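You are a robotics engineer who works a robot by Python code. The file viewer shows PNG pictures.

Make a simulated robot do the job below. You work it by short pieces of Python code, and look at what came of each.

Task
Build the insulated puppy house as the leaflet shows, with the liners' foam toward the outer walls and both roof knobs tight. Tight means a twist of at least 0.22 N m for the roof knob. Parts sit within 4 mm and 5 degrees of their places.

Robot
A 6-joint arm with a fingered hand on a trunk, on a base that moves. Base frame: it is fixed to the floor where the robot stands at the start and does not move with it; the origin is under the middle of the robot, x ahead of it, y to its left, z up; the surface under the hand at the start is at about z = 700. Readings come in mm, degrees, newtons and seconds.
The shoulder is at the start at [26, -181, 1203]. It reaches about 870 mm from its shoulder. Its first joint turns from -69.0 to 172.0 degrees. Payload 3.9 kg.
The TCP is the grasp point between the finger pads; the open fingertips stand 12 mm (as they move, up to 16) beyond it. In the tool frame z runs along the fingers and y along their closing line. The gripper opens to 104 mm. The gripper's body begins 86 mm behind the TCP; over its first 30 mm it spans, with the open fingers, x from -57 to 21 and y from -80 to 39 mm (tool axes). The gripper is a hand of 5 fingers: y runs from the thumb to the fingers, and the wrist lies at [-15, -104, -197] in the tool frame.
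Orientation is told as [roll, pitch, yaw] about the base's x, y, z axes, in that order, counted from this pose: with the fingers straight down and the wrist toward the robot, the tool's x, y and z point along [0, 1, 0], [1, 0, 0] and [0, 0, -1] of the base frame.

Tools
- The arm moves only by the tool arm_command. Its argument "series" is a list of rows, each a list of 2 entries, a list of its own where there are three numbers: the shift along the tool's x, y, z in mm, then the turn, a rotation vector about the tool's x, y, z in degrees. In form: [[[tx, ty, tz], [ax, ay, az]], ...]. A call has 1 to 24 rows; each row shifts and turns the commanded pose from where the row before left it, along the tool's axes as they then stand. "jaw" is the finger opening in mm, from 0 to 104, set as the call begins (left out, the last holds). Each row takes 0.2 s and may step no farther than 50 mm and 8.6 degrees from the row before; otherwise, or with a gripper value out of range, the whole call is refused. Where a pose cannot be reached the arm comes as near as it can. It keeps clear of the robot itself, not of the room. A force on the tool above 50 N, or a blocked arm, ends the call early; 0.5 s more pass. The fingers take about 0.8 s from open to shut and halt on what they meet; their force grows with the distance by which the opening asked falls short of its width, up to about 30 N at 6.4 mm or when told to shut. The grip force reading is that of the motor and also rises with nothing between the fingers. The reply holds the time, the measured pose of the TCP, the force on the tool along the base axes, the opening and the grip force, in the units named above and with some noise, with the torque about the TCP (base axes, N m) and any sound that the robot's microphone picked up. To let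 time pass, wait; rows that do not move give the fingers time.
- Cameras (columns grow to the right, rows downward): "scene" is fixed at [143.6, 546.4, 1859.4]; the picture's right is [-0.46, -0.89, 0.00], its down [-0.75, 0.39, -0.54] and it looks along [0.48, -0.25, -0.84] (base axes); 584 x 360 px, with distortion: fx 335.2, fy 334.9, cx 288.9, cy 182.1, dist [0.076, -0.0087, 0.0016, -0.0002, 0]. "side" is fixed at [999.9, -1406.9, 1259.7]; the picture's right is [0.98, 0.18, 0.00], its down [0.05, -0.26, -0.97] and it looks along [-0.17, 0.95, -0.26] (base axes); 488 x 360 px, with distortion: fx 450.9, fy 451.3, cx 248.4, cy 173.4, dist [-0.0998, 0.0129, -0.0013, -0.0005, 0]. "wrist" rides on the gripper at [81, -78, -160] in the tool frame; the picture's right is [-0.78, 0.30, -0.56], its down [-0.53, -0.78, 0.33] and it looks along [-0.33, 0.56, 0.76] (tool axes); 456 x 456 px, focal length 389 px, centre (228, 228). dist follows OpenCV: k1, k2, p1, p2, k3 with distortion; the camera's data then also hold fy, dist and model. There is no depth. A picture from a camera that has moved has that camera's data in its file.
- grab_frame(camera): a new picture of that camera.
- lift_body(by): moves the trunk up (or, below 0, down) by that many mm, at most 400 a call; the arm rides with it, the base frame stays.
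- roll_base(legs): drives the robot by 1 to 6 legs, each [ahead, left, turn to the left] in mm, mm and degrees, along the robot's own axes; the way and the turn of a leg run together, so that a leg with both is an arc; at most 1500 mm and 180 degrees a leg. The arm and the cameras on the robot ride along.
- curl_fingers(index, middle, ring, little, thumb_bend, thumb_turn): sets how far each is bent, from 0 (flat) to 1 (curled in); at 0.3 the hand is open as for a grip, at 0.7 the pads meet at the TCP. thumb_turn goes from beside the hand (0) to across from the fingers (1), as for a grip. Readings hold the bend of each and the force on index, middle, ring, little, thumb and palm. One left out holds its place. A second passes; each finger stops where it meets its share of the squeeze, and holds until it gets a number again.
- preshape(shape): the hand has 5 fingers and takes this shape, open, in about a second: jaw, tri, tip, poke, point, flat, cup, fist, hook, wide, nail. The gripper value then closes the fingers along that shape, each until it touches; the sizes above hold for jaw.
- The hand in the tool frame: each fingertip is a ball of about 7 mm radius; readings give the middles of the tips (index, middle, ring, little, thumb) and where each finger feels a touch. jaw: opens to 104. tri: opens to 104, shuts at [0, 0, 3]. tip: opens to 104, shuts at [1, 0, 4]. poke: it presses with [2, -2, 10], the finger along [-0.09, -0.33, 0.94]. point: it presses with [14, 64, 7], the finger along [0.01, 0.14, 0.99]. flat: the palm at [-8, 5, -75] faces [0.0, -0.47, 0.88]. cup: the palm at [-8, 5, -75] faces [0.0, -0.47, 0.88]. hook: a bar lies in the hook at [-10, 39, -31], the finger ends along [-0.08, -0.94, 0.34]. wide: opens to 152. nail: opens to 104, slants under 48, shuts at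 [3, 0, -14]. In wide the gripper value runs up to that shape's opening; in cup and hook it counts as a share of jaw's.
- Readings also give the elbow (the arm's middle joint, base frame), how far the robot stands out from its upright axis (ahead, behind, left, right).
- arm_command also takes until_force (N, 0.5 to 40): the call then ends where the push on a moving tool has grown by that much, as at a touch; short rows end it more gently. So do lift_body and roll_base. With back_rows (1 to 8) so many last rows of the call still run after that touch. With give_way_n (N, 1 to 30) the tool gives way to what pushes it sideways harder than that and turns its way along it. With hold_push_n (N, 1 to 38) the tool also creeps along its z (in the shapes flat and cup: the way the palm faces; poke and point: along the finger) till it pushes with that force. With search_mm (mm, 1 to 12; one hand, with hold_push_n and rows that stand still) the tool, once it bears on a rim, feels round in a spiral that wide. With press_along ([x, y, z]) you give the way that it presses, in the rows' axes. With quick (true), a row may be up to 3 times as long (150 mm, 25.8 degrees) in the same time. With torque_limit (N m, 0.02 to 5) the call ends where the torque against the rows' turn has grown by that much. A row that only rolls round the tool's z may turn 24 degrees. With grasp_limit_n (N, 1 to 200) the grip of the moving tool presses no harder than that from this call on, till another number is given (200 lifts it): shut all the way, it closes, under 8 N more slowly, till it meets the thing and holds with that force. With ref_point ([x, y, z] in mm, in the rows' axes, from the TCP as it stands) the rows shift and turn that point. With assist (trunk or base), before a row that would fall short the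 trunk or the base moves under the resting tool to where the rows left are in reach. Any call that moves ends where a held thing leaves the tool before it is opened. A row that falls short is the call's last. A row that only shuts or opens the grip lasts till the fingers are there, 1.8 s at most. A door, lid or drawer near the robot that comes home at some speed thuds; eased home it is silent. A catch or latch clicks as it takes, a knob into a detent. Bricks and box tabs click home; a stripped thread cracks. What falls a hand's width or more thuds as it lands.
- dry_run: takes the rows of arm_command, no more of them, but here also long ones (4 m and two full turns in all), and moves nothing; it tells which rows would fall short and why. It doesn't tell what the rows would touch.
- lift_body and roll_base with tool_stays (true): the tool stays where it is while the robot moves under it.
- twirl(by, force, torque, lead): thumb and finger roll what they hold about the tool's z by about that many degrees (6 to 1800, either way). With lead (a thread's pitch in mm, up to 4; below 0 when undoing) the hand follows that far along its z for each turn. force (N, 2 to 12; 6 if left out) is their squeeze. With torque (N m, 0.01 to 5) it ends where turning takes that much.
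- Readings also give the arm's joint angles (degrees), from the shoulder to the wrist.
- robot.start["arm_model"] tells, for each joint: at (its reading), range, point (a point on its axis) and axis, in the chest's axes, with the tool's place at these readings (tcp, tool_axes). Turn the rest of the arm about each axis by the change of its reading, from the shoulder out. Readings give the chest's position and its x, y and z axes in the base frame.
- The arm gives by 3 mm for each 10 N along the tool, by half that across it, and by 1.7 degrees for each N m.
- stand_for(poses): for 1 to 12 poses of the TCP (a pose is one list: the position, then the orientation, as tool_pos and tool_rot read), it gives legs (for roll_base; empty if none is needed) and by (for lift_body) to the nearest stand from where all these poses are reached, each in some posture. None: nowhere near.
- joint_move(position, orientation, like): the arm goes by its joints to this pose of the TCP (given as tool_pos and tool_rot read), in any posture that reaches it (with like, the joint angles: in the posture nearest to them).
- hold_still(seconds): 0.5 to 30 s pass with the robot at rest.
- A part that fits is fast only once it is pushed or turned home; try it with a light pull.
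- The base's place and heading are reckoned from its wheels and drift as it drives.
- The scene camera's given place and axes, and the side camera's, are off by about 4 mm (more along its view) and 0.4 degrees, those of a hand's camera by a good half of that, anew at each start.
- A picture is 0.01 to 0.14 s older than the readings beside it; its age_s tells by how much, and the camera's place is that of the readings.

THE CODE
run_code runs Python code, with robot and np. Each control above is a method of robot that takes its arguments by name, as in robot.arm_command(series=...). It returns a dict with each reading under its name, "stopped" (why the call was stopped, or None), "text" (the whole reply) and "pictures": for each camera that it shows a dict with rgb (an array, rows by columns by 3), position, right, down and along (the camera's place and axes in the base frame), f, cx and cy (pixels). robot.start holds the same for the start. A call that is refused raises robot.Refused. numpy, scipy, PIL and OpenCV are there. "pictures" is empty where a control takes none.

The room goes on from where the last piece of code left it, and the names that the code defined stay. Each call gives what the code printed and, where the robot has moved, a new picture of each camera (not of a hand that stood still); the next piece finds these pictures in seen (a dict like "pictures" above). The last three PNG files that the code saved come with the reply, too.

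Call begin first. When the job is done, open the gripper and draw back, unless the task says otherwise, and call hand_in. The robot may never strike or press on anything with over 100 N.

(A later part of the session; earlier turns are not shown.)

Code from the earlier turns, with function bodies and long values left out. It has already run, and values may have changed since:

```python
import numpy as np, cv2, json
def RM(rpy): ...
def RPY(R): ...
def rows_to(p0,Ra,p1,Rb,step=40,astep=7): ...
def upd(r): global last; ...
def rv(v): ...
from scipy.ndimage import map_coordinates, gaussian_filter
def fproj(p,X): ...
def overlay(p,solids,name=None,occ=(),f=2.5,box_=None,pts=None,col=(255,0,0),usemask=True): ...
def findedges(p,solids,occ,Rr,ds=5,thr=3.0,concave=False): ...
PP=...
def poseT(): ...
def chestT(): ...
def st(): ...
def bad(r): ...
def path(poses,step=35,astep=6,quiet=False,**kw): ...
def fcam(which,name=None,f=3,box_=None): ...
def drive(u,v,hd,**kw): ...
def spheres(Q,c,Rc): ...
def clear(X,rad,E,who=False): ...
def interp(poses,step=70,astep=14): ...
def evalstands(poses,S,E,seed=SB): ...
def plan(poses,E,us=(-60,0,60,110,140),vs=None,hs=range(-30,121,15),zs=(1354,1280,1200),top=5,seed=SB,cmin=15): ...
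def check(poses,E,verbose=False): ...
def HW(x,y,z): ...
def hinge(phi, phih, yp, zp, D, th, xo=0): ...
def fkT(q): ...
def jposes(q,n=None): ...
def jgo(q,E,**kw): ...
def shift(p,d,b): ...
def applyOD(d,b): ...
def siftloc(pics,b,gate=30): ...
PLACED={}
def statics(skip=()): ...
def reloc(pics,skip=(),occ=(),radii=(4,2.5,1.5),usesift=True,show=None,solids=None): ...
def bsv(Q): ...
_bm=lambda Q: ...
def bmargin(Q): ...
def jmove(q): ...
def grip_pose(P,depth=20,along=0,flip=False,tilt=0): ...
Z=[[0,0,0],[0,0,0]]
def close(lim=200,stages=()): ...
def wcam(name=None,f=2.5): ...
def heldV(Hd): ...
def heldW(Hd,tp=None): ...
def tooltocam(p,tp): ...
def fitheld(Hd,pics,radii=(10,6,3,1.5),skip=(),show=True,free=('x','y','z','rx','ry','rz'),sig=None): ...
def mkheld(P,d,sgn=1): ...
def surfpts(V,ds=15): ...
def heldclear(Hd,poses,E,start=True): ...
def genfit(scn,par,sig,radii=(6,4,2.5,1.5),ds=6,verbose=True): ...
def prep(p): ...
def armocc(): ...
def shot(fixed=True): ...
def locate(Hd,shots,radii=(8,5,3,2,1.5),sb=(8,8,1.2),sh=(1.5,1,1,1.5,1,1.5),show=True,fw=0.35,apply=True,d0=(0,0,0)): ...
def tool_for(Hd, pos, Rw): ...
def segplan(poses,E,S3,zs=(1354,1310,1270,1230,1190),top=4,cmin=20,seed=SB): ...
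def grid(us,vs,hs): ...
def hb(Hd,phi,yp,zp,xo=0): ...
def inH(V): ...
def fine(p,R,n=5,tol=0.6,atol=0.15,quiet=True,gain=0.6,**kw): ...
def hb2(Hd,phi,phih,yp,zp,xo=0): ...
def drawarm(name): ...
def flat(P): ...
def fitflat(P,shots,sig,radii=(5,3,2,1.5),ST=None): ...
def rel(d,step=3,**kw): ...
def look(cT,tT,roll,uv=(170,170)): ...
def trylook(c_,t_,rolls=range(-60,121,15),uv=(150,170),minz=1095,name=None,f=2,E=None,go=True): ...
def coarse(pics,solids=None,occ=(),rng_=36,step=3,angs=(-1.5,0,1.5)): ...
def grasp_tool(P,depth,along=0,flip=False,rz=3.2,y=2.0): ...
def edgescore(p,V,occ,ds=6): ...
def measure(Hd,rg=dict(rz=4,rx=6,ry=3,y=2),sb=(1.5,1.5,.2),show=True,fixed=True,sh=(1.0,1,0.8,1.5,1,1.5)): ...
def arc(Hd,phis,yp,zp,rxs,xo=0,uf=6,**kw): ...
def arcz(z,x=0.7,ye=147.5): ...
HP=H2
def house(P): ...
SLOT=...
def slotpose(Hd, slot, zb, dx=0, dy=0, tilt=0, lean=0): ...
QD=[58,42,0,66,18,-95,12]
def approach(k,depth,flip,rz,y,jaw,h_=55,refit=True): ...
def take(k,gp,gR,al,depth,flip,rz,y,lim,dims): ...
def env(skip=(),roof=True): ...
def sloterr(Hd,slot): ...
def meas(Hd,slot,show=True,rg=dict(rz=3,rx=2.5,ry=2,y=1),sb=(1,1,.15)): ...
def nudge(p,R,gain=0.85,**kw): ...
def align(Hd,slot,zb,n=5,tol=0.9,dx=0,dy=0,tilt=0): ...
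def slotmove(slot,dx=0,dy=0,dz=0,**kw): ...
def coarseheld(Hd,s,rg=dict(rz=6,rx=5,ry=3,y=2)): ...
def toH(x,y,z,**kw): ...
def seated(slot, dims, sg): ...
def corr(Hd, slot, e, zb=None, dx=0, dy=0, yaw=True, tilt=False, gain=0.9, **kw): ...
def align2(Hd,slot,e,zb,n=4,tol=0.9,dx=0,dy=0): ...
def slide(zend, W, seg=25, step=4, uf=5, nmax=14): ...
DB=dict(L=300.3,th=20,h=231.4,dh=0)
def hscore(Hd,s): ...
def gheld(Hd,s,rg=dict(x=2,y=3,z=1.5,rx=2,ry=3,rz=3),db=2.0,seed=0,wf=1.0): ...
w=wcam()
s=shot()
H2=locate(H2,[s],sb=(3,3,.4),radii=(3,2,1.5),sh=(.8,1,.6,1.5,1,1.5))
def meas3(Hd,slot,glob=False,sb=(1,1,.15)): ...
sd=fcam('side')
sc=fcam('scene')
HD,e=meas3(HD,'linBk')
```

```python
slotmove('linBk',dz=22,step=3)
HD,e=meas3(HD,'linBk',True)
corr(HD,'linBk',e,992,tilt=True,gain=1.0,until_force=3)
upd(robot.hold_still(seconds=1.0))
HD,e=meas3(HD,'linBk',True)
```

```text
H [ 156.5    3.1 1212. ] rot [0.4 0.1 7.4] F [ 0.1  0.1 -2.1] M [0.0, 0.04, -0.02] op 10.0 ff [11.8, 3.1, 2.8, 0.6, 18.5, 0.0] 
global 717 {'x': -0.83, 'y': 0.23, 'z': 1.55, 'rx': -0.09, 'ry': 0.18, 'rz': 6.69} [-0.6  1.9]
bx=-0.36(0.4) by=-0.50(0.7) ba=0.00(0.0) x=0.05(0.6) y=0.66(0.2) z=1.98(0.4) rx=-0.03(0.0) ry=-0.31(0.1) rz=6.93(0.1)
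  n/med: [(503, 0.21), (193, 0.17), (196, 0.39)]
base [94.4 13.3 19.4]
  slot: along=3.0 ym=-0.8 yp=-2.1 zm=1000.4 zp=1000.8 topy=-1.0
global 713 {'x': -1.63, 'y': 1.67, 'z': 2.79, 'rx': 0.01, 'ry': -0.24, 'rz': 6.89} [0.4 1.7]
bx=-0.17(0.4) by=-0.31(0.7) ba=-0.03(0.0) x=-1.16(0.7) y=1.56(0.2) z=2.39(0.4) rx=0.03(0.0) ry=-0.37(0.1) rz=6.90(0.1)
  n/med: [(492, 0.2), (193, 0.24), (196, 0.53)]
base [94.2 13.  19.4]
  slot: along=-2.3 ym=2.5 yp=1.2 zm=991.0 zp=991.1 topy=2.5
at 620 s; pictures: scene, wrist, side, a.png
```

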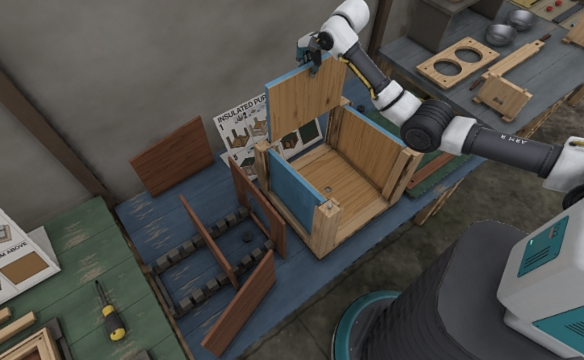

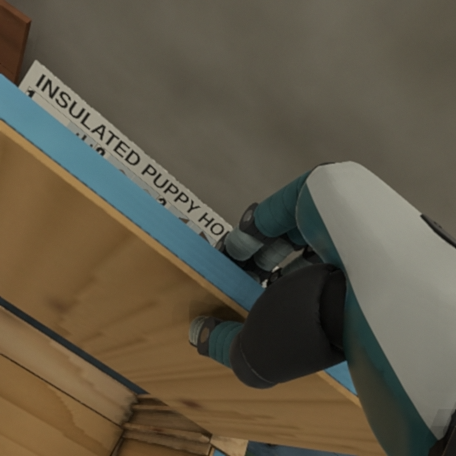

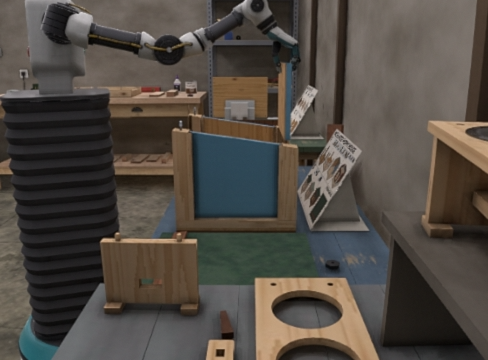

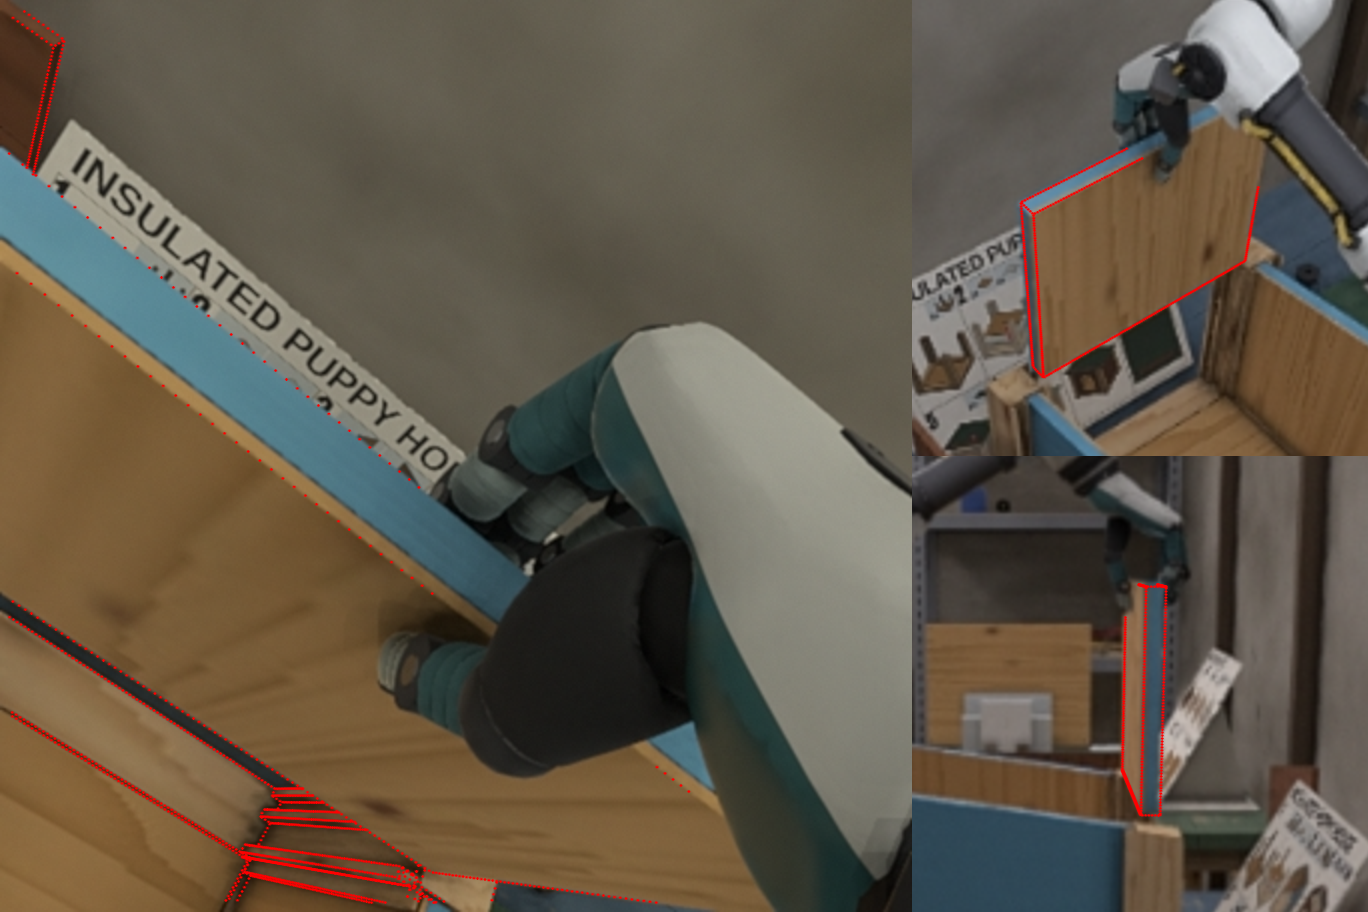

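```python
def goto(Hd,slot,e,along=None,ym=None,yp=None,zm=None,zp=None,gain=1.0,step=3,**kw):
    # rigid move so that the bottom corners get these slot coordinates (None = keep)
    x,y,yw=SLOT[slot];R0_=RM([0,0,yw+HP['yaw']]);p,R=poseT();m=heldW(Hd)[:4].mean(0)
    D={k:(0 if v is None else v-e[k]) for k,v in dict(along=along,ym=ym,yp=yp,zm=zm,zp=zp).items()}
    d=R0_@np.array([D['along']*gain,(D['ym']+D['yp'])/2*gain,-(D['zm']+D['zp'])/2])
    a=np.degrees((D['yp']-D['ym'])/Hd['L'])*gain;t_=np.degrees((D['zp']-D['zm'])/Hd['L'])
    Q=R0_@rv([0,t_,a])@R0_.T
    r=upd(robot.arm_command(series=rows_to(p,R,m+d+Q@(p-m),Q@R,step,0.5)[:20]+[Z]*4,**kw))
    if bad(r): st()
    return not bad(r)
goto(HD,'linBk',e,along=2.5,ym=0,yp=0,zm=988,zp=1001,gain=0.8,until_force=3)
HD,e=meas3(HD,'linBk',True)
for i in range(3):
    if abs(e['ym'])<1 and 0.5<e['along']<5: break
    goto(HD,'linBk',e,along=2.5,ym=0,yp=0,gain=0.6,until_force=3);HD,e=meas3(HD,'linBk')
slotmove('linBk',dz=974-e['zm'],step=1.5,until_force=2.5)
HD,e=meas3(HD,'linBk',True)
```

```text
global 712 {'x': 0.64, 'y': 2.13, 'z': 2.3, 'rx': 0.62, 'ry': -1.0, 'rz': 7.16} [1.2 1.8]
bx=0.79(0.4) by=0.49(0.8) ba=0.02(0.0) x=0.78(0.6) y=2.01(0.3) z=1.93(0.5) rx=0.71(0.1) ry=-1.10(0.2) rz=6.88(0.1)
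  n/med: [(464, 0.21), (197, 0.35), (193, 0.31)]
base [95.  13.5 19.4]
  slot: along=1.5 ym=0.1 yp=0.1 zm=988.7 zp=998.6 topy=2.9
H [ 158.3   -7.7 1190. ] rot [ 3.  -0.3  7.2] F [ 0.1  0.2 -2.1] M [0.0, 0.02, -0.01] op 10.6 ff [12.6, 3.1, 2.9, 0.2, 18.8, 0.1] 
global 700 {'x': 0.72, 'y': 0.98, 'z': 2.52, 'rx': -0.47, 'ry': -2.07, 'rz': 7.67} [ 0.5 -1.1]
bx=0.04(0.4) by=0.08(0.7) ba=0.00(0.0) x=0.53(0.6) y=0.37(0.2) z=1.54(0.4) rx=-0.73(0.0) ry=-1.82(0.1) rz=7.66(0.1)
  n/med: [(475, 0.21), (194, 0.17), (183, 0.42)]
base [95.1 13.6 19.4]
  slot: along=-2.4 ym=1.8 yp=5.4 zm=975.9 zp=982.4 topy=0.5
at 625 s; pictures: scene, wrist, side, a.png
```

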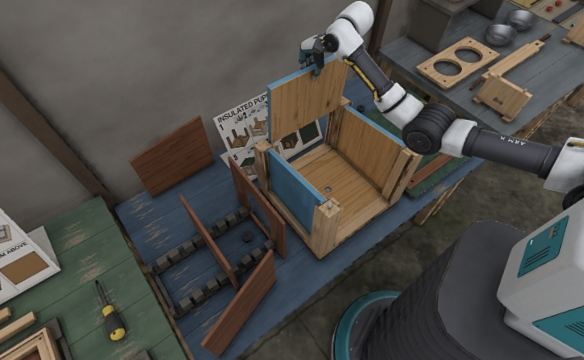

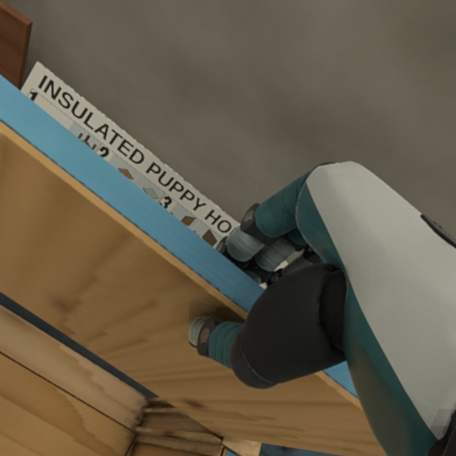

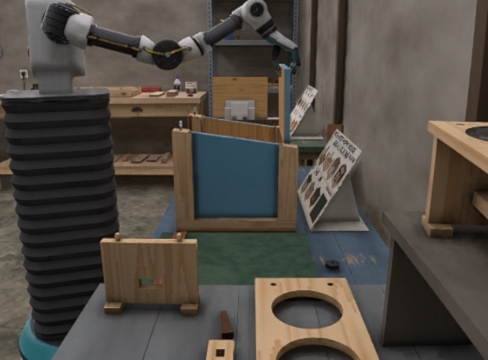

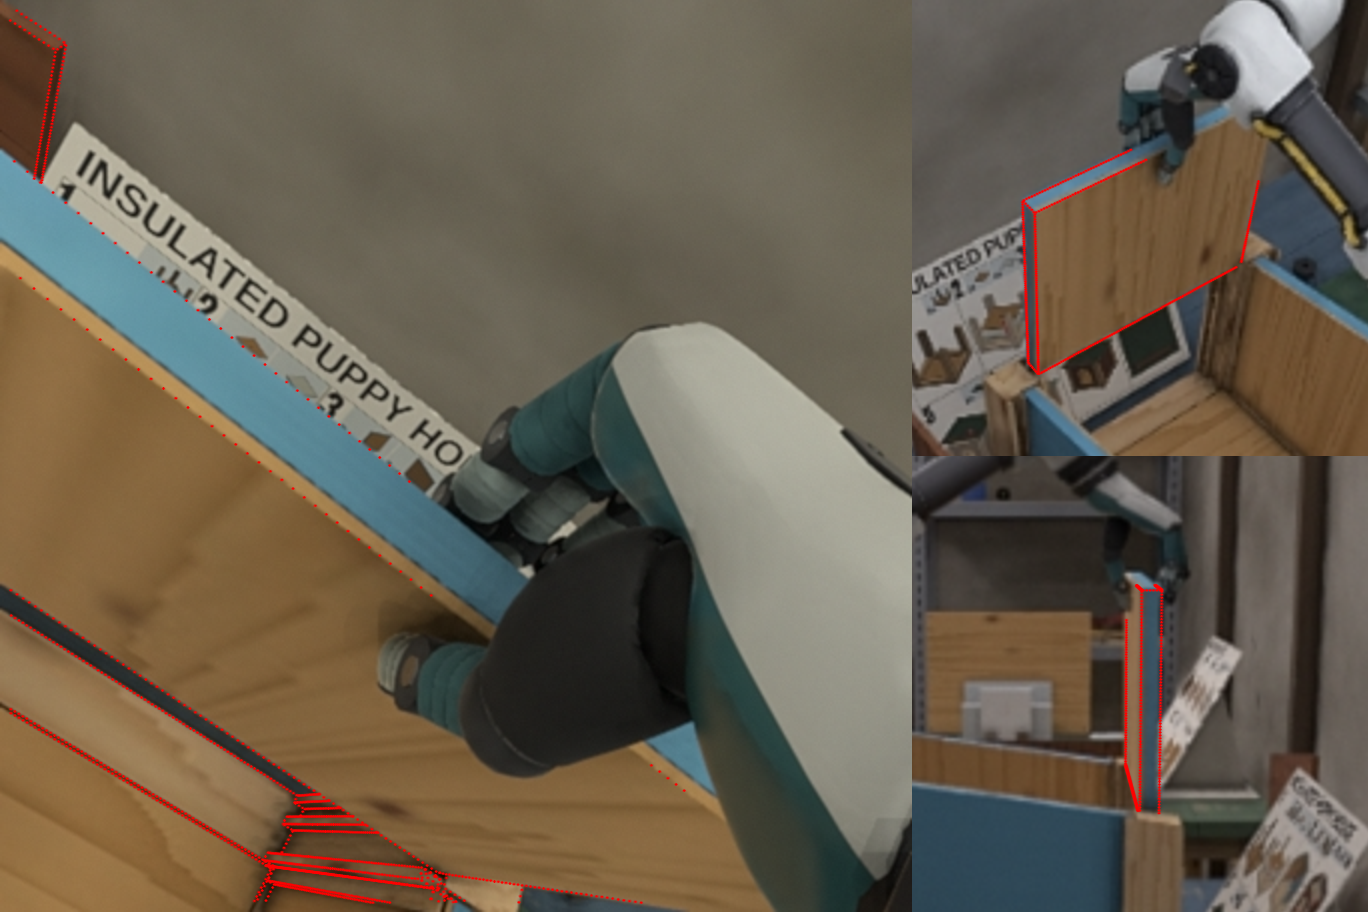

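```python
_findedges0=findedges
def findedges(p,solids,occ,Rr,ds=5,thr=3.0,concave=False):
    out=_findedges0(p,solids,occ,Rr,ds,thr,concave)
    if out is None or not (HELDFIT[0] and p['rgb'].shape[1]==456): return out
    I,Tt,m,nr,w=out;S=np.array(solids);k=len(S)-1;sel=(I[:,0]==k)&(I[:,1]<4)&(I[:,2]<4)
    if not sel.any(): return out
    X=S[k][I[sel,1]]*(1-Tt[sel])+S[k][I[sel,2]]*Tt[sel];uv=fproj(p,X);n_=nr[sel].copy();ins=fproj(p,X+(S[k][4]-S[k][0])*0.05)-uv
    n_*=-np.sign((n_*ins).sum(1))[:,None];tg=np.c_[n_[:,1],-n_[:,0]];ss=np.arange(-7,6.01,0.25);pr=0
    for o in (-3,-1.5,0,1.5,3):
        xy=uv[:,None]+ss[None,:,None]*n_[:,None]+o*tg[:,None]
        pr=pr+np.stack([map_coordinates(p['g'][...,c],[xy[...,1],xy[...,0]],order=1,mode='nearest') for c in range(3)],-1)/5
    g=np.linalg.norm(pr[:,4:]-pr[:,:-4],axis=2);s2=ss[2:-2];pk=np.zeros_like(g,bool);pk[:,1:-1]=(g[:,1:-1]>=g[:,:-2])&(g[:,1:-1]>g[:,2:])
    pk&=(g>np.maximum(7,0.3*g.max(1,keepdims=True)));j=np.clip(pk.argmax(1),1,g.shape[1]-2);ii=np.arange(len(j));a,b,c=g[ii,j-1],g[ii,j],g[ii,j+1]
    off=s2[j]+0.25*np.clip(0.5*(a-c)/(a-2*b+c-1e-9),-1,1);m=m.copy();w=w.copy();m[sel]=uv+off[:,None]*n_;w[sel]=np.where(pk.any(1),1.3,0)
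    return I,Tt,m,nr,w
HELDFIT=[False]
def meas3(Hd,slot,glob=False,sb=(1,1,.15),radii=(4,2.5,1.5)):
    s=shot()
    if glob: Hd=gheld(Hd,s,db=2,rg=dict(x=2,y=2,z=1,rx=1.2,ry=2,rz=1.5))
    HELDFIT[0]=True
    try: Hd=locate(Hd,[s],sb=sb,radii=radii,sh=(.8,1,.6,1.5,1,1.5))
    finally: HELDFIT[0]=False
    return Hd,(sloterr(Hd,slot) if slot else None)
H2,e2=meas3({**HD,'rx':0.6,'y':2},'linBk')
HD,e=meas3(HD,'linBk')
```

```text
bx=-0.09(0.4) by=-0.07(0.7) ba=-0.00(0.0) x=-0.01(0.6) y=3.27(0.3) z=1.04(0.5) rx=0.13(0.1) ry=-1.99(0.2) rz=7.68(0.1)
  n/med: [(462, 0.2), (193, 0.41), (184, 0.37)]
base [95.  13.5 19.4]
  slot: along=-3.5 ym=1.5 yp=5.2 zm=976.9 zp=982.3 topy=3.7
bx=0.04(0.4) by=0.07(0.7) ba=0.00(0.0) x=0.54(0.6) y=0.05(0.2) z=0.89(0.4) rx=-0.78(0.0) ry=-1.81(0.2) rz=7.61(0.1)
  n/med: [(475, 0.2), (194, 0.16), (183, 0.32)]
base [95.  13.6 19.4]
  slot: along=-2.4 ym=1.7 yp=5.1 zm=976.5 zp=983.1 topy=0.1
at 625 s; pictures: a.png
```

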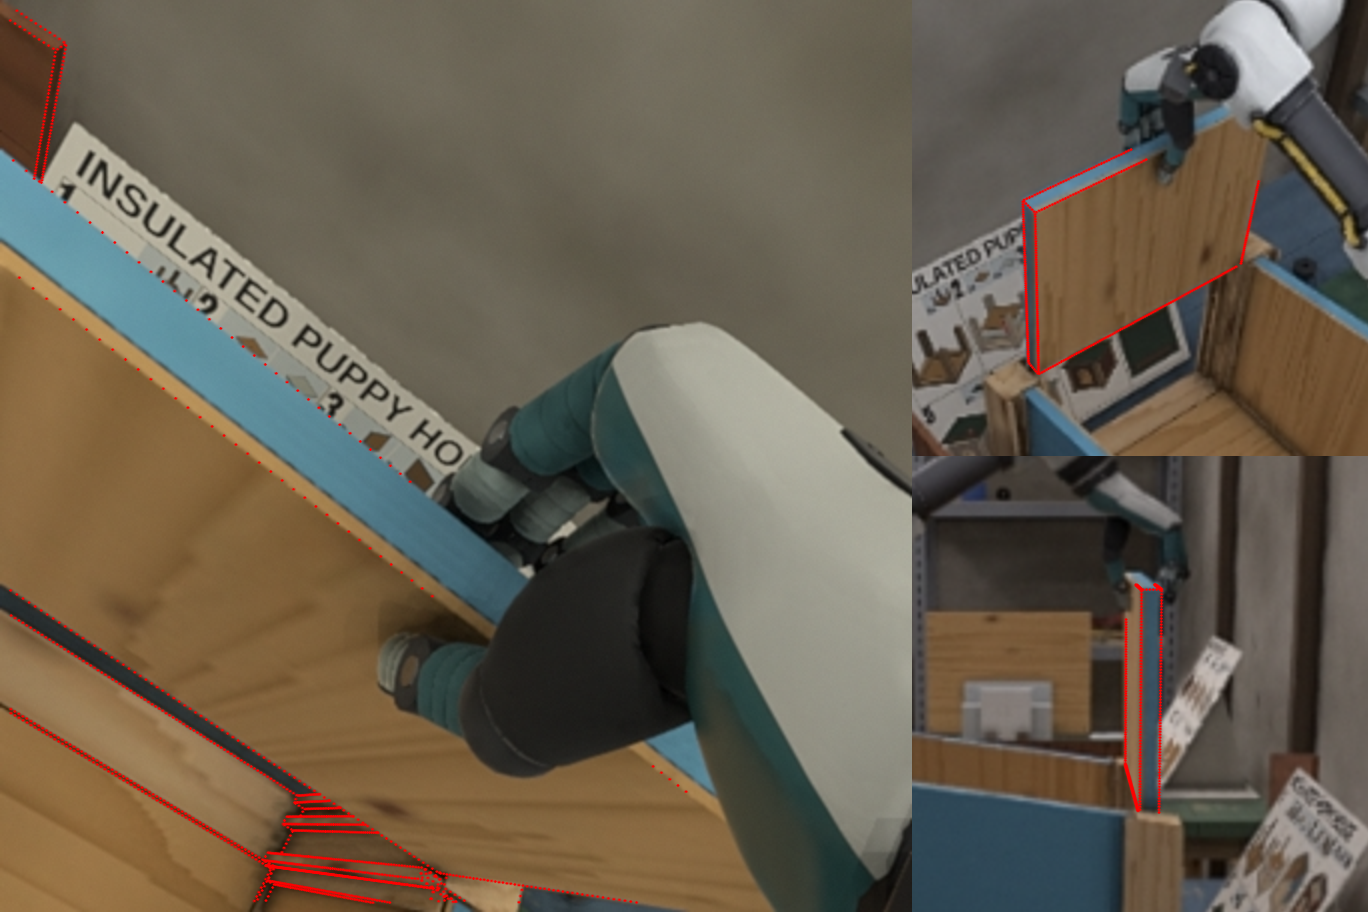

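```python
goto(HD,'linBk',e,ym=0.5,yp=0.5,zm=975,zp=986,gain=0.9,until_force=3)
HD,e=meas3(HD,'linBk')
for i in range(3):
    if abs(e['yp'])<1.1 and e['along']<0.5: break
    goto(HD,'linBk',e,along=min(e['along'],-1.5),ym=0,yp=0,gain=0.6,until_force=3);HD,e=meas3(HD,'linBk')
```

```text
bx=0.05(0.4) by=0.12(0.7) ba=-0.02(0.0) x=1.01(0.6) y=0.16(0.2) z=0.98(0.4) rx=-0.90(0.0) ry=-1.52(0.1) rz=6.60(0.1)
  n/med: [(498, 0.22), (197, 0.17), (182, 0.26)]
base [95.1 13.7 19.4]
  slot: along=-0.6 ym=1.1 yp=-2.8 zm=974.9 zp=986.6 topy=-3.8
bx=0.07(0.4) by=-0.44(0.7) ba=-0.02(0.0) x=1.54(0.6) y=-0.65(0.2) z=1.45(0.4) rx=-0.95(0.0) ry=-1.44(0.1) rz=6.42(0.1)
  n/med: [(503, 0.21), (196, 0.18), (181, 0.33)]
base [95.2 13.2 19.3]
  slot: along=-0.9 ym=1.0 yp=-1.2 zm=974.1 zp=986.2 topy=-3.7
bx=0.02(0.4) by=-0.32(0.7) ba=0.01(0.0) x=1.65(0.6) y=-0.49(0.2) z=1.46(0.4) rx=-0.66(0.0) ry=-1.13(0.2) rz=6.37(0.1)
  n/med: [(500, 0.22), (197, 0.17), (180, 0.3)]
base [95.2 12.9 19.3]
  slot: along=0.2 ym=0.2 yp=-2.3 zm=973.2 zp=986.9 topy=-3.4
bx=-0.75(0.4) by=0.47(0.7) ba=-0.00(0.0) x=1.80(0.6) y=0.20(0.2) z=1.33(0.4) rx=-0.97(0.0) ry=-1.08(0.2) rz=6.29(0.1)
  n/med: [(500, 0.23), (194, 0.22), (180, 0.3)]
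base [94.4 13.4 19.3]
  slot: along=-1.9 ym=-0.3 yp=-0.5 zm=973.9 zp=987.8 topy=-3.3
at 630 s; pictures: scene, wrist, side, a.png
```

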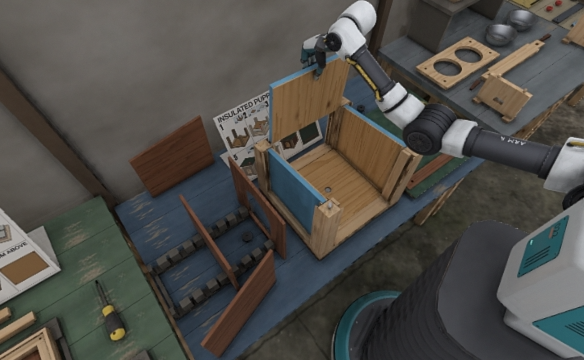

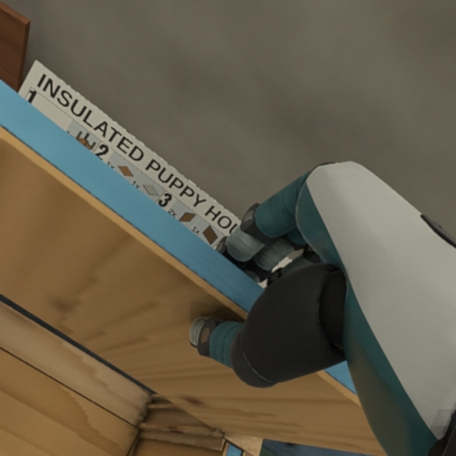

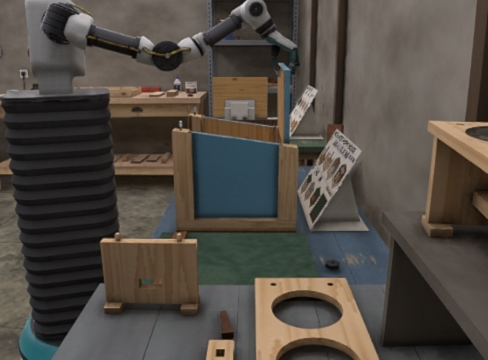

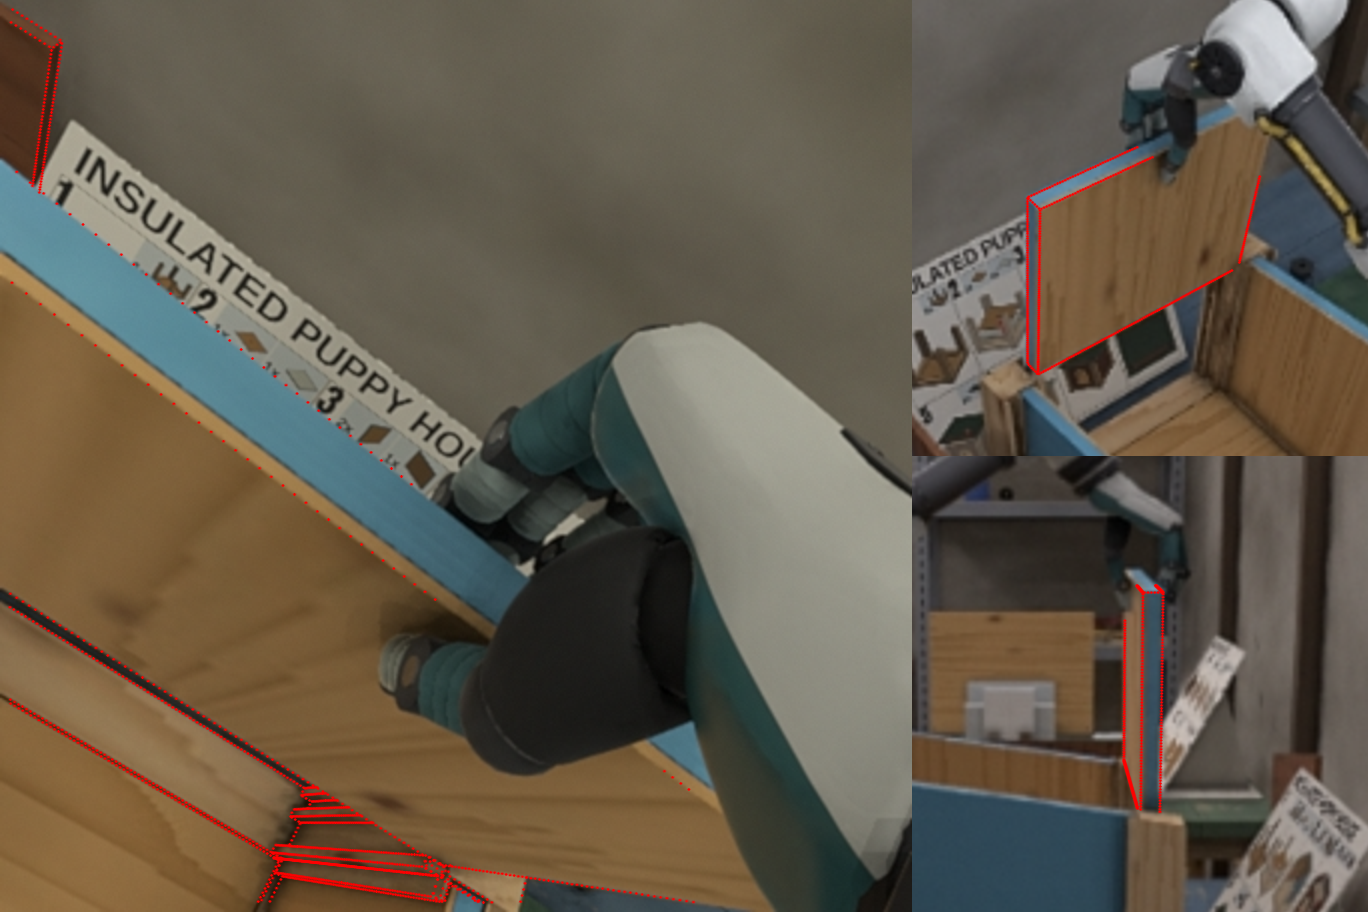

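```python
goto(HD,'linBk',e,along=-1.5,ym=0.2,yp=0.2,zm=971,zp=973,gain=1.0,step=2,until_force=3)
HD,e=meas3(HD,'linBk');st()
```

```text
bx=0.21(0.4) by=0.16(0.8) ba=0.04(0.0) x=1.91(0.6) y=-0.62(0.2) z=1.47(0.4) rx=-0.77(0.0) ry=-1.40(0.2) rz=6.32(0.1)
  n/med: [(487, 0.24), (186, 0.22), (176, 0.19)]
base [94.6 13.5 19.4]
  slot: along=0.6 ym=1.0 yp=0.7 zm=971.7 zp=972.5 topy=-2.3
T pos [ 854.1  -24.8 1182.9] rot [ 1.5 -0.1  6.6] F [ 0.8 -0.2 -1.8] M [0.0, 0.01, 0.01] open 9.8 grip 19.8 ff [12.4, 2.9, 2.5, 0.9, 18.5, 0.0] q [ 67   4   0  54  -3 -84   9] stop None
   | mean force: [0.0, 0.07, -1.91]
   | touch: [[5.3, 9.5, 4.5], [-11.3, 7.1, 3.6], [-27.3, 5.1, -0.9], [-41.9, 2.8, -12.0], [-1.2, -11.2, 3.0]]
at 632 s; pictures: scene, wrist, side, a.png
```

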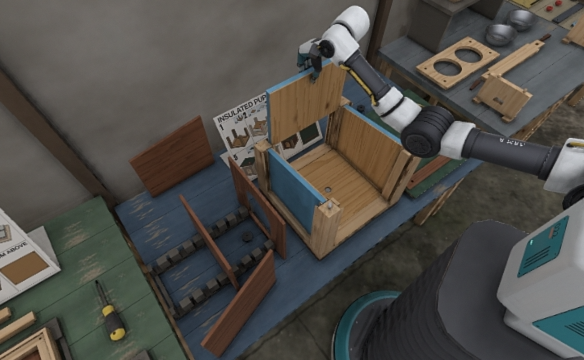

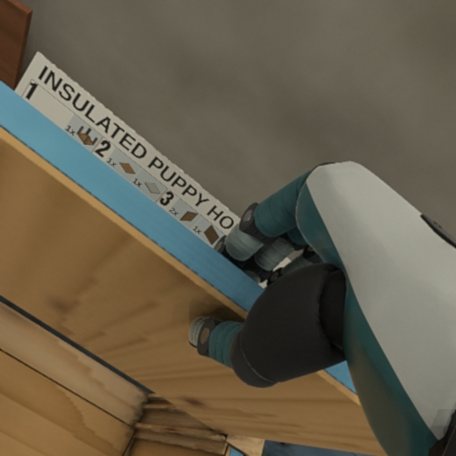

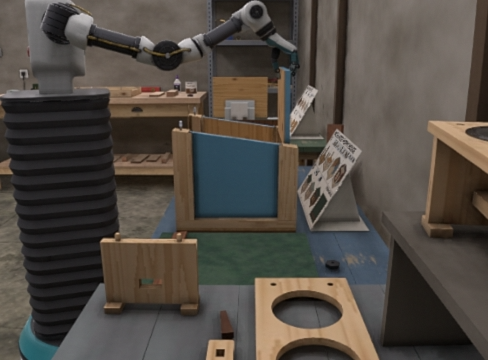

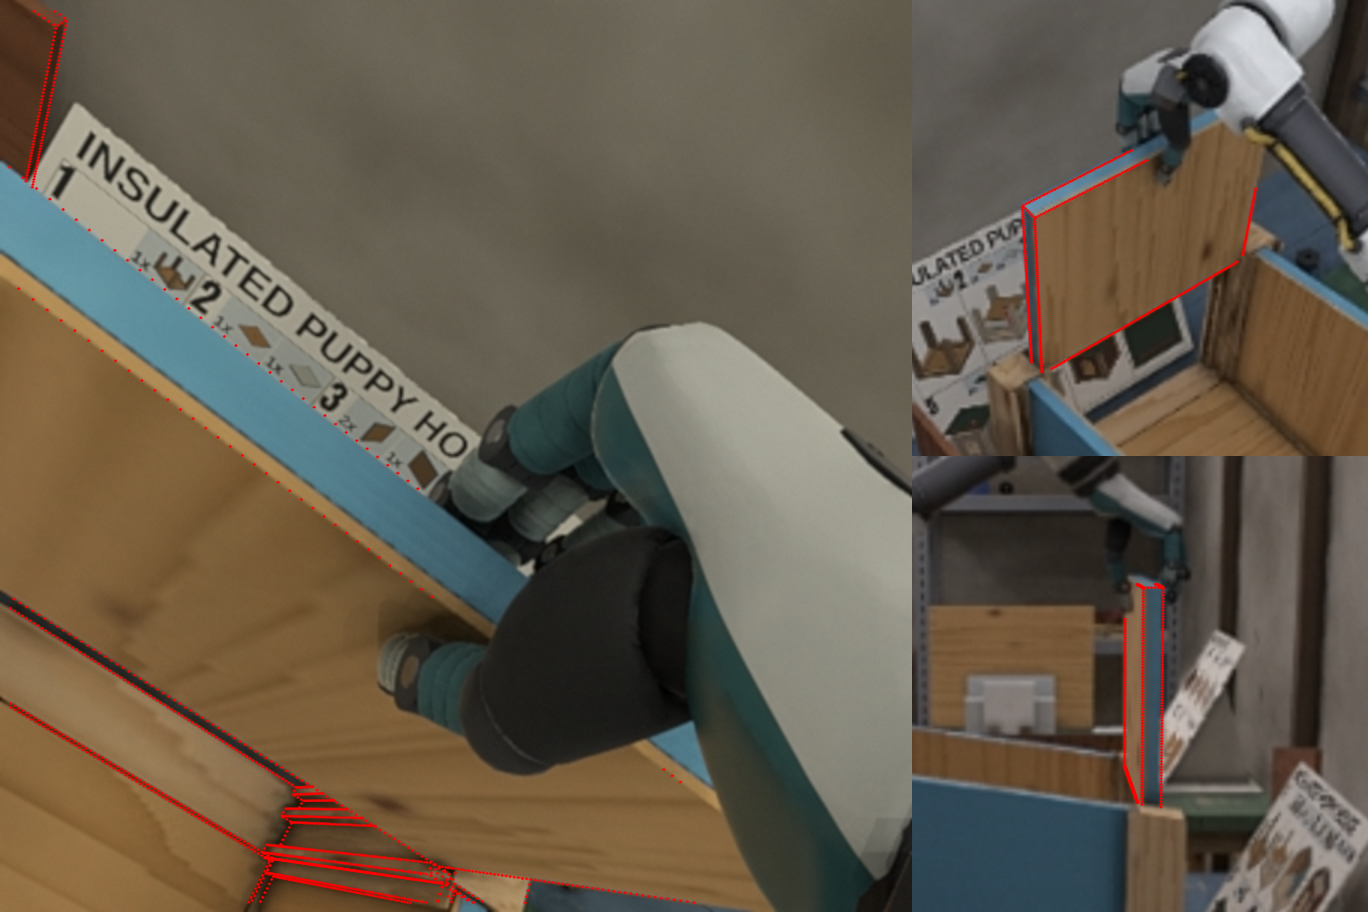

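```python
p,R=poseT();zs_=p[2]-(e['zm']+e['zp'])/2+745;print(zs_)
if check([(np.r_[p[:2],zs_-4],R)],env()):
    rel([2,0,-25],step=3,until_force=4)
    slide(zs_+10,2.0)
```

```text
955.7971375254589
check: margin 27 err 0.0 clear 91 ('post1-1', 14) qend [ 55.   4.   0.  32.  -4. -50.  12.]
H [ 158.7   -2.1 1155.2] rot [ 1.5 -0.1  6.6] F [ 0.1 -0.6 -1.9] M [-0.02, 0.02, -0.01] op 9.6 ff [11.9, 2.0, 2.3, 1.7, 18.1, 0.1] 
H [ 157.4   -1.5 1132. ] rot [ 1.5 -0.1  6.6] F [-0.3  0.2 -1.9] M [-0.04, 0.01, -0.02] op 9.7 ff [12.6, 2.0, 2.3, 1.2, 18.4, 0.1] 
H [ 158.1   -1.3 1106.8] rot [ 1.5 -0.1  6.6] F [-0.4 -0.8 -1.7] M [-0.04, 0.02, 0.03] op 9.9 ff [12.7, 2.3, 2.2, 1.6, 19.0, 0.0] 
H [ 156.    -1.5 1081.1] rot [1.6 0.  6.7] F [ 0.1 -0.2 -1.9] M [-0.01, 0.01, -0.02] op 9.9 ff [12.3, 2.8, 2.1, 1.5, 18.4, 0.1] 
H [ 159.3   -1.7 1056.2] rot [1.6 0.  6.7] F [ 0.  -0.4 -1.7] M [-0.01, 0.01, -0.04] op 9.7 ff [12.2, 2.9, 2.4, 1.2, 18.7, 0.0] 
H [ 157.3   -0.9 1031.7] rot [ 1.5 -0.1  6.6] F [ 0.2 -0.3 -2.1] M [-0.03, 0.0, 0.02] op 9.6 ff [11.6, 3.0, 2.5, 1.2, 18.7, 0.1] 
H [ 158.8   -2.  1006.6] rot [ 1.5 -0.1  6.7] F [-0.1  0.3 -1.4] M [0.01, -0.0, 0.02] op 9.8 ff [12.4, 3.2, 2.8, 1.0, 19.4, 0.0] 
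H [158.6  -2.3 982. ] rot [ 1.5 -0.1  6.7] F [-0.  -0.4 -1.9] M [-0.04, 0.01, 0.05] op 9.8 ff [12.4, 3.4, 2.5, 1.2, 19.7, 0.0] 
H [159.5  -0.7 965.5] rot [ 1.5 -0.1  6.7] F [-0.3  0.1 -2.2] M [-0.06, 0.03, 0.03] op 10.4 ff [12.7, 3.1, 2.5, 1.3, 19.7, 0.1]
at 653 s; pictures: scene, wrist, side
```

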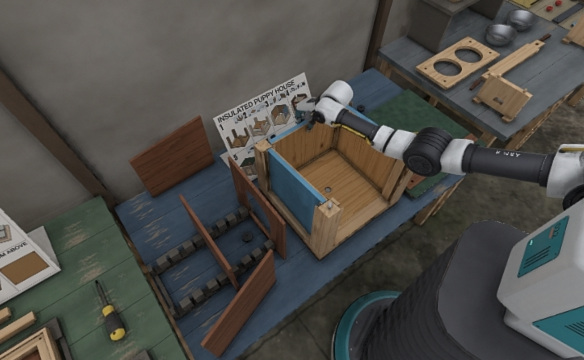

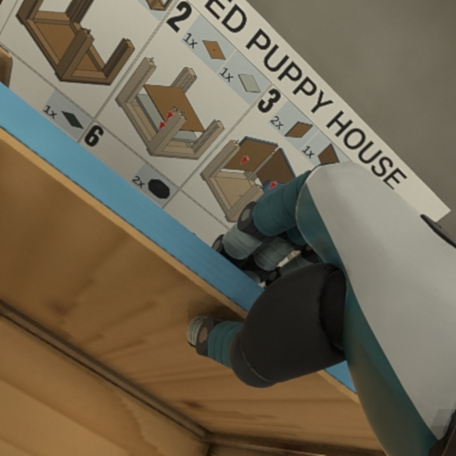

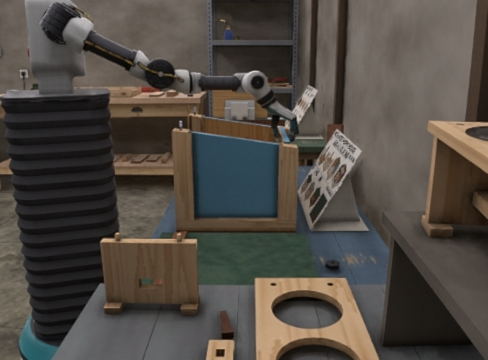

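```python
F=rel([0,0,-16],step=1.5,until_force=4)
print(heldW(HD)[:4,2])
if F[2]>-1:
    upd(robot.arm_command(series=[Z]*3,jaw=30));upd(robot.arm_command(series=[Z]*3,jaw=50))
    rel([0,0,60],step=10,until_force=4);PLACED['backliner']=seated('linBk',DB,1);HD=None
    rel([-90,0,170],step=25);w=wcam();reloc([w],show='b.png')
```

```text
H [159.   -1.3 956.7] rot [1.5 0.1 6.7] F [ 0.7 -1.3 -1.4] M [0.02, 0.03, 0.02] op 10.6 ff [13.1, 3.3, 2.3, 1.2, 19.8, 0.0] stopped in row 9: the force on the tool 
[745.5 746.1 746.3 745.7]
at 655 s; pictures: scene, wrist, side
```

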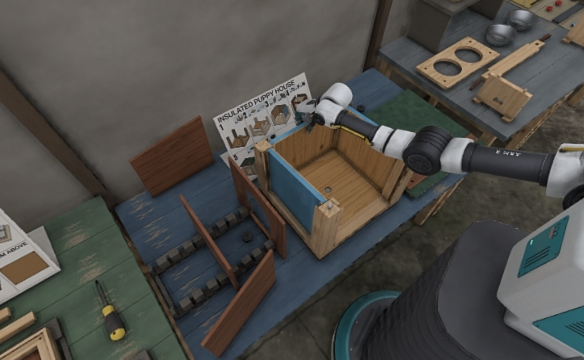

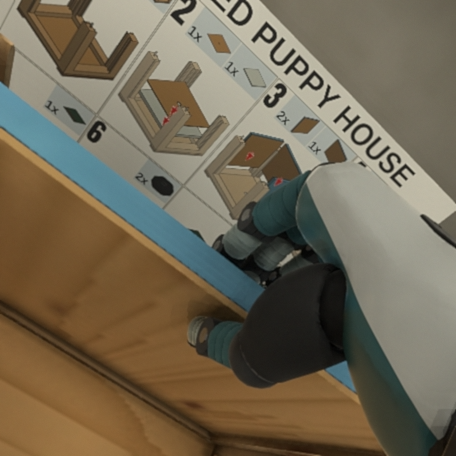

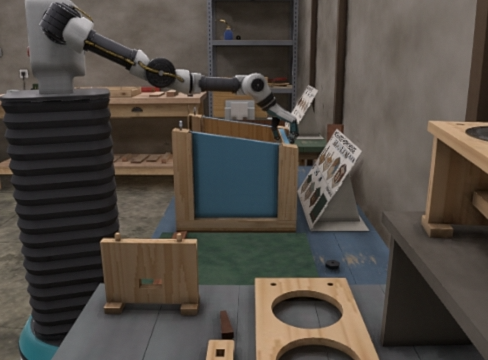

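```python
upd(robot.arm_command(series=[Z]*3,jaw=30));upd(robot.arm_command(series=[Z]*3,jaw=50))
rel([0,0,60],step=10,until_force=4);PLACED['backliner']=seated('linBk',DB,1);HD=None
rel([-90,0,170],step=25);w=wcam();reloc([w],show='b.png')
```

```text
H [ 158.4   -1.9 1016.6] rot [ 1.5 -0.1  6.6] F [ 0.1 -0.1  0.1] M [0.02, -0.0, 0.0] op 49.0 ff [0.1, 0.1, 0.1, 0.1, 0.0, 0.1] 
H [  66.8   -0.8 1183. ] rot [1.5 0.  6.6] F [-0.4  0.3 -0.5] M [-0.01, 0.02, 0.0] op 49.0 ff [0.1, 0.0, 0.1, 0.1, 0.0, 0.0] 
sift [0.83, -0.09, 0.02] n 300 inl 283
x=-2.27(0.7) y=1.22(1.0) a=-0.05(0.1)
  n/med: [(315, 0.41)]
base [92.4 14.8 19.3]
at 663 s; pictures: scene, wrist, side, b.png
```

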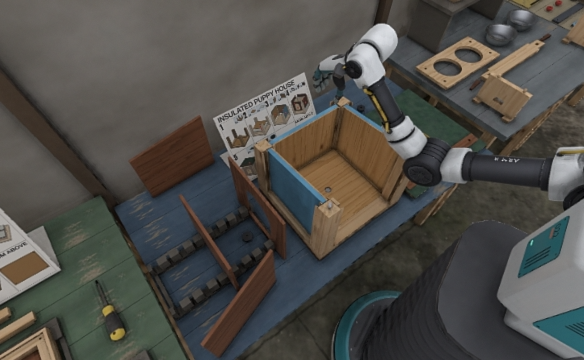

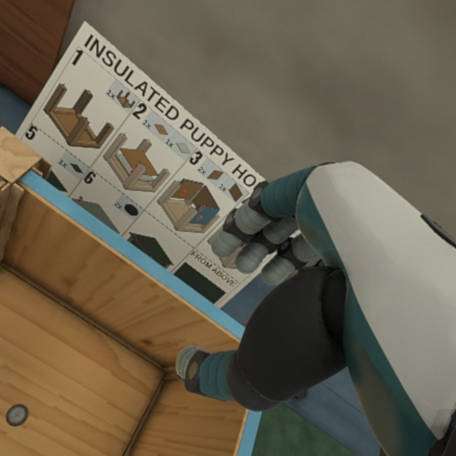

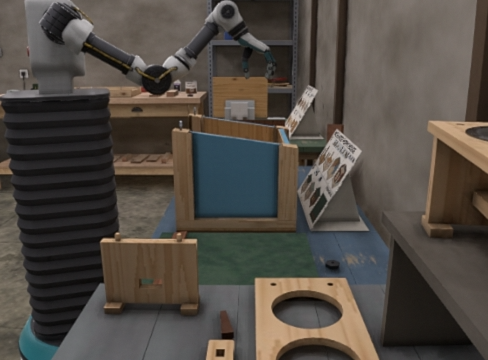

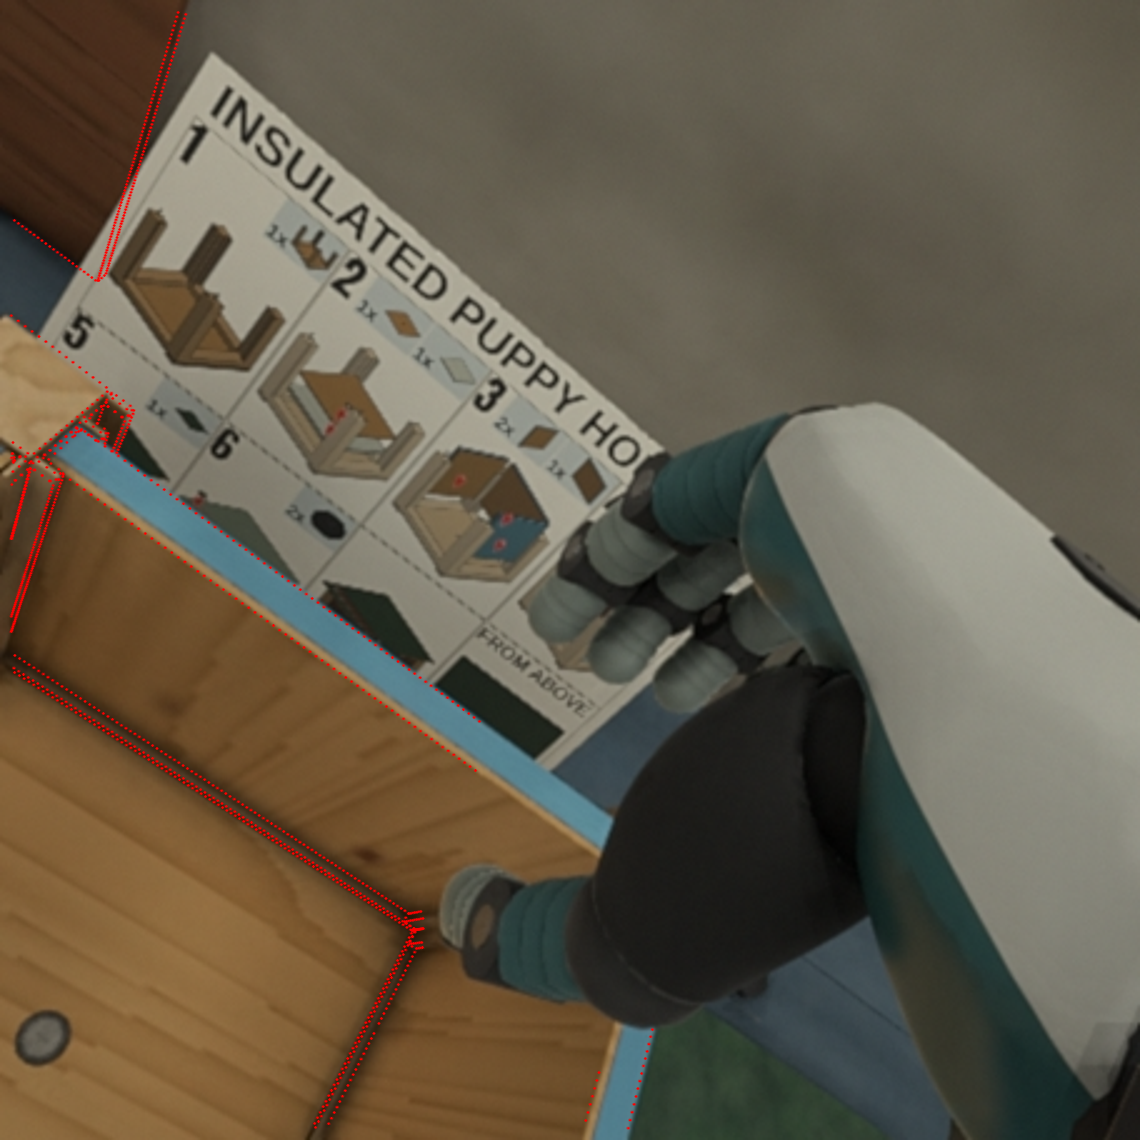

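```python
DW=dict(L=281.2,th=9.6,h=255.4,dh=39)
PP['wall1'].update(h=255.4,dh=39,L=281.2,th=9.6)
P=PP['wall1'];al=-P['L']*P['dh']/(12*P['h']);gp,gR=grasp_tool(P,14,al,False,10,0);print(gp,RPY(gR))
E=env(['wall1'])
poses=[(gp,gR),(gp+[0,0,120],gR),(np.r_[gp[:2],1330],gR)]
print('pick');S1=segplan(poses,E,grid((-250,-200,-150,-100,-50,0,50,100),range(-100,901,50),range(-10,91,10)),zs=(1354,1290,1230),top=5)
Hn=mkheld(DW,14,1);Hn.update(rz=10)
for sl in ('wallR','wallL'):
    pA,RA=slotpose(Hn,sl,1080);pB,_=slotpose(Hn,sl,768);print(sl,pA,RPY(RA),pB)
    pl=[(pA,RA),(pA-[0,0,110],RA),(pB,RA)]
    S2=segplan(pl,env(['wall1']),grid((100,160),range(100,951,50),range(-40,31,10)),zs=(1354,1310),top=3)
```

```text
[506.7 473.5 941.9] [ 0.   0.  26.4]
pick
[-250.  250.   50.] score 23
    z 1354   18/57     22/164 
    z 1290   33/57     11/164 
    z 1230   25/57    -99/164 
[-250.  400.   30.] score 23
    z 1354   17/57     22/164 
    z 1290   31/57     11/164 
    z 1230   25/57    -99/164 
[-250.  100.   80.] score 23
    z 1354   18/57     22/164 
    z 1290   34/57      3/164 
    z 1230   27/57    -99/164 
[-250.  150.   70.] score 23
    z 1354   21/57     21/164 
    z 1290   32/57     11/164 
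    z 1230   25/57    -99/164 
[-250.  200.   60.] score 22
    z 1354   21/57     21/164 
    z 1290   32/57     13/164 
    z 1230   25/57    -99/164 
wallR [ 698.1 -213.3 1321.4] [  0.    0.  -79.8] [ 698.1 -213.3 1009.4]
[160. 400.   0.] score 12
    z 1354   17/168    19/27  
    z 1310    8/150    17/27  
[100. 350.  10.] score 12
    z 1354   16/184    17/27  
    z 1310    7/165    15/27  
[160. 350. -10.] score 12
    z 1354   15/181    19/27  
    z 1310    7/164    16/27  
wallL [ 696.7  165.9 1321.4] [  0.    0.  -79.8] [ 696.7  165.9 1009.4]
[160. 800.  10.] score 10
    z 1354   14/225    15/24  
    z 1310   13/225    13/24  
[160. 650. -20.] score 10
    z 1354   13/225    17/24  
    z 1310   10/225    14/24  
[160. 750.   0.] score 10
    z 1354   12/225    14/24  
    z 1310   11/225    11/24
at 663 s; pictures: none, as the robot has not moved
```

```python
jgo(QD,env());drive(-245,400,30)
upd(robot.lift_body(by=-45));print(chestT()[0])
ps_=[(np.r_[gp[:2]-[70,30],1130],gR)]
if check(ps_+[(gp+[0,0,95],gR),(gp,gR)],E): path(ps_)
upd(robot.hold_still(seconds=0.6));w=wcam();o=coarse([w],rng_=30,step=3);reloc(o,show='c.png',usesift=False)
```

```text
check: margin 14 err 0.0 clear 95 ('stud-1', 2) qend [ 58.  42.   0.  66.  18. -95.  12.]
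T pos [ 791.7 -382.3 1216.3] rot [  0.    2.8 -16.3] F [ 0.2 -0.8 -0.5] M [-0.01, 0.0, 0.0] open 49.0 grip 0.1 ff [0.0, 0.1, 0.1, 0.0, 0.0, 0.0] q [ 58  42   0  66  18 -95  12] stop None
T pos [ 510.6  160.1 1217. ] rot [ 0.   3.  -5.5] F [ 0.3  0.6 -0.5] M [0.0, 0.0, 0.0] open 49.0 grip 0.0 ff [0.0, 0.1, 0.1, 0.0, 0.1, 0.1] q [ 58  42   0  66  18 -95  12] stop None
base [-255.2  418.9   30.1]
[-265.9  400.7 1303.6]
check: margin 14 err 0.0 clear 57 ('backwall', 14) qend [ 51.  10.   0.  47.   8. -62.  -3.]
T pos [ 436.8  440.8 1127.7] rot [-0.5 -0.1 26.5] F [ 0.6 -0.8 -0.3] M [0.01, -0.02, 0.0] open 49.0 grip 0.0 ff [0.0, 0.1, 0.0, 0.0, 0.0, 0.1] q [  50   13    0   88   11 -100    2] stop None
coarse [(504, [3.0, 6.0, 0.0]), (494, [3.0, 3.0, 0.0])] median 147
x=0.78(0.6) y=-6.91(1.1) a=0.32(0.1)
  n/med: [(296, 0.2)]
base [-251.4  418.1   30.5]
at 675 s; pictures: scene, wrist, side, c.png
```

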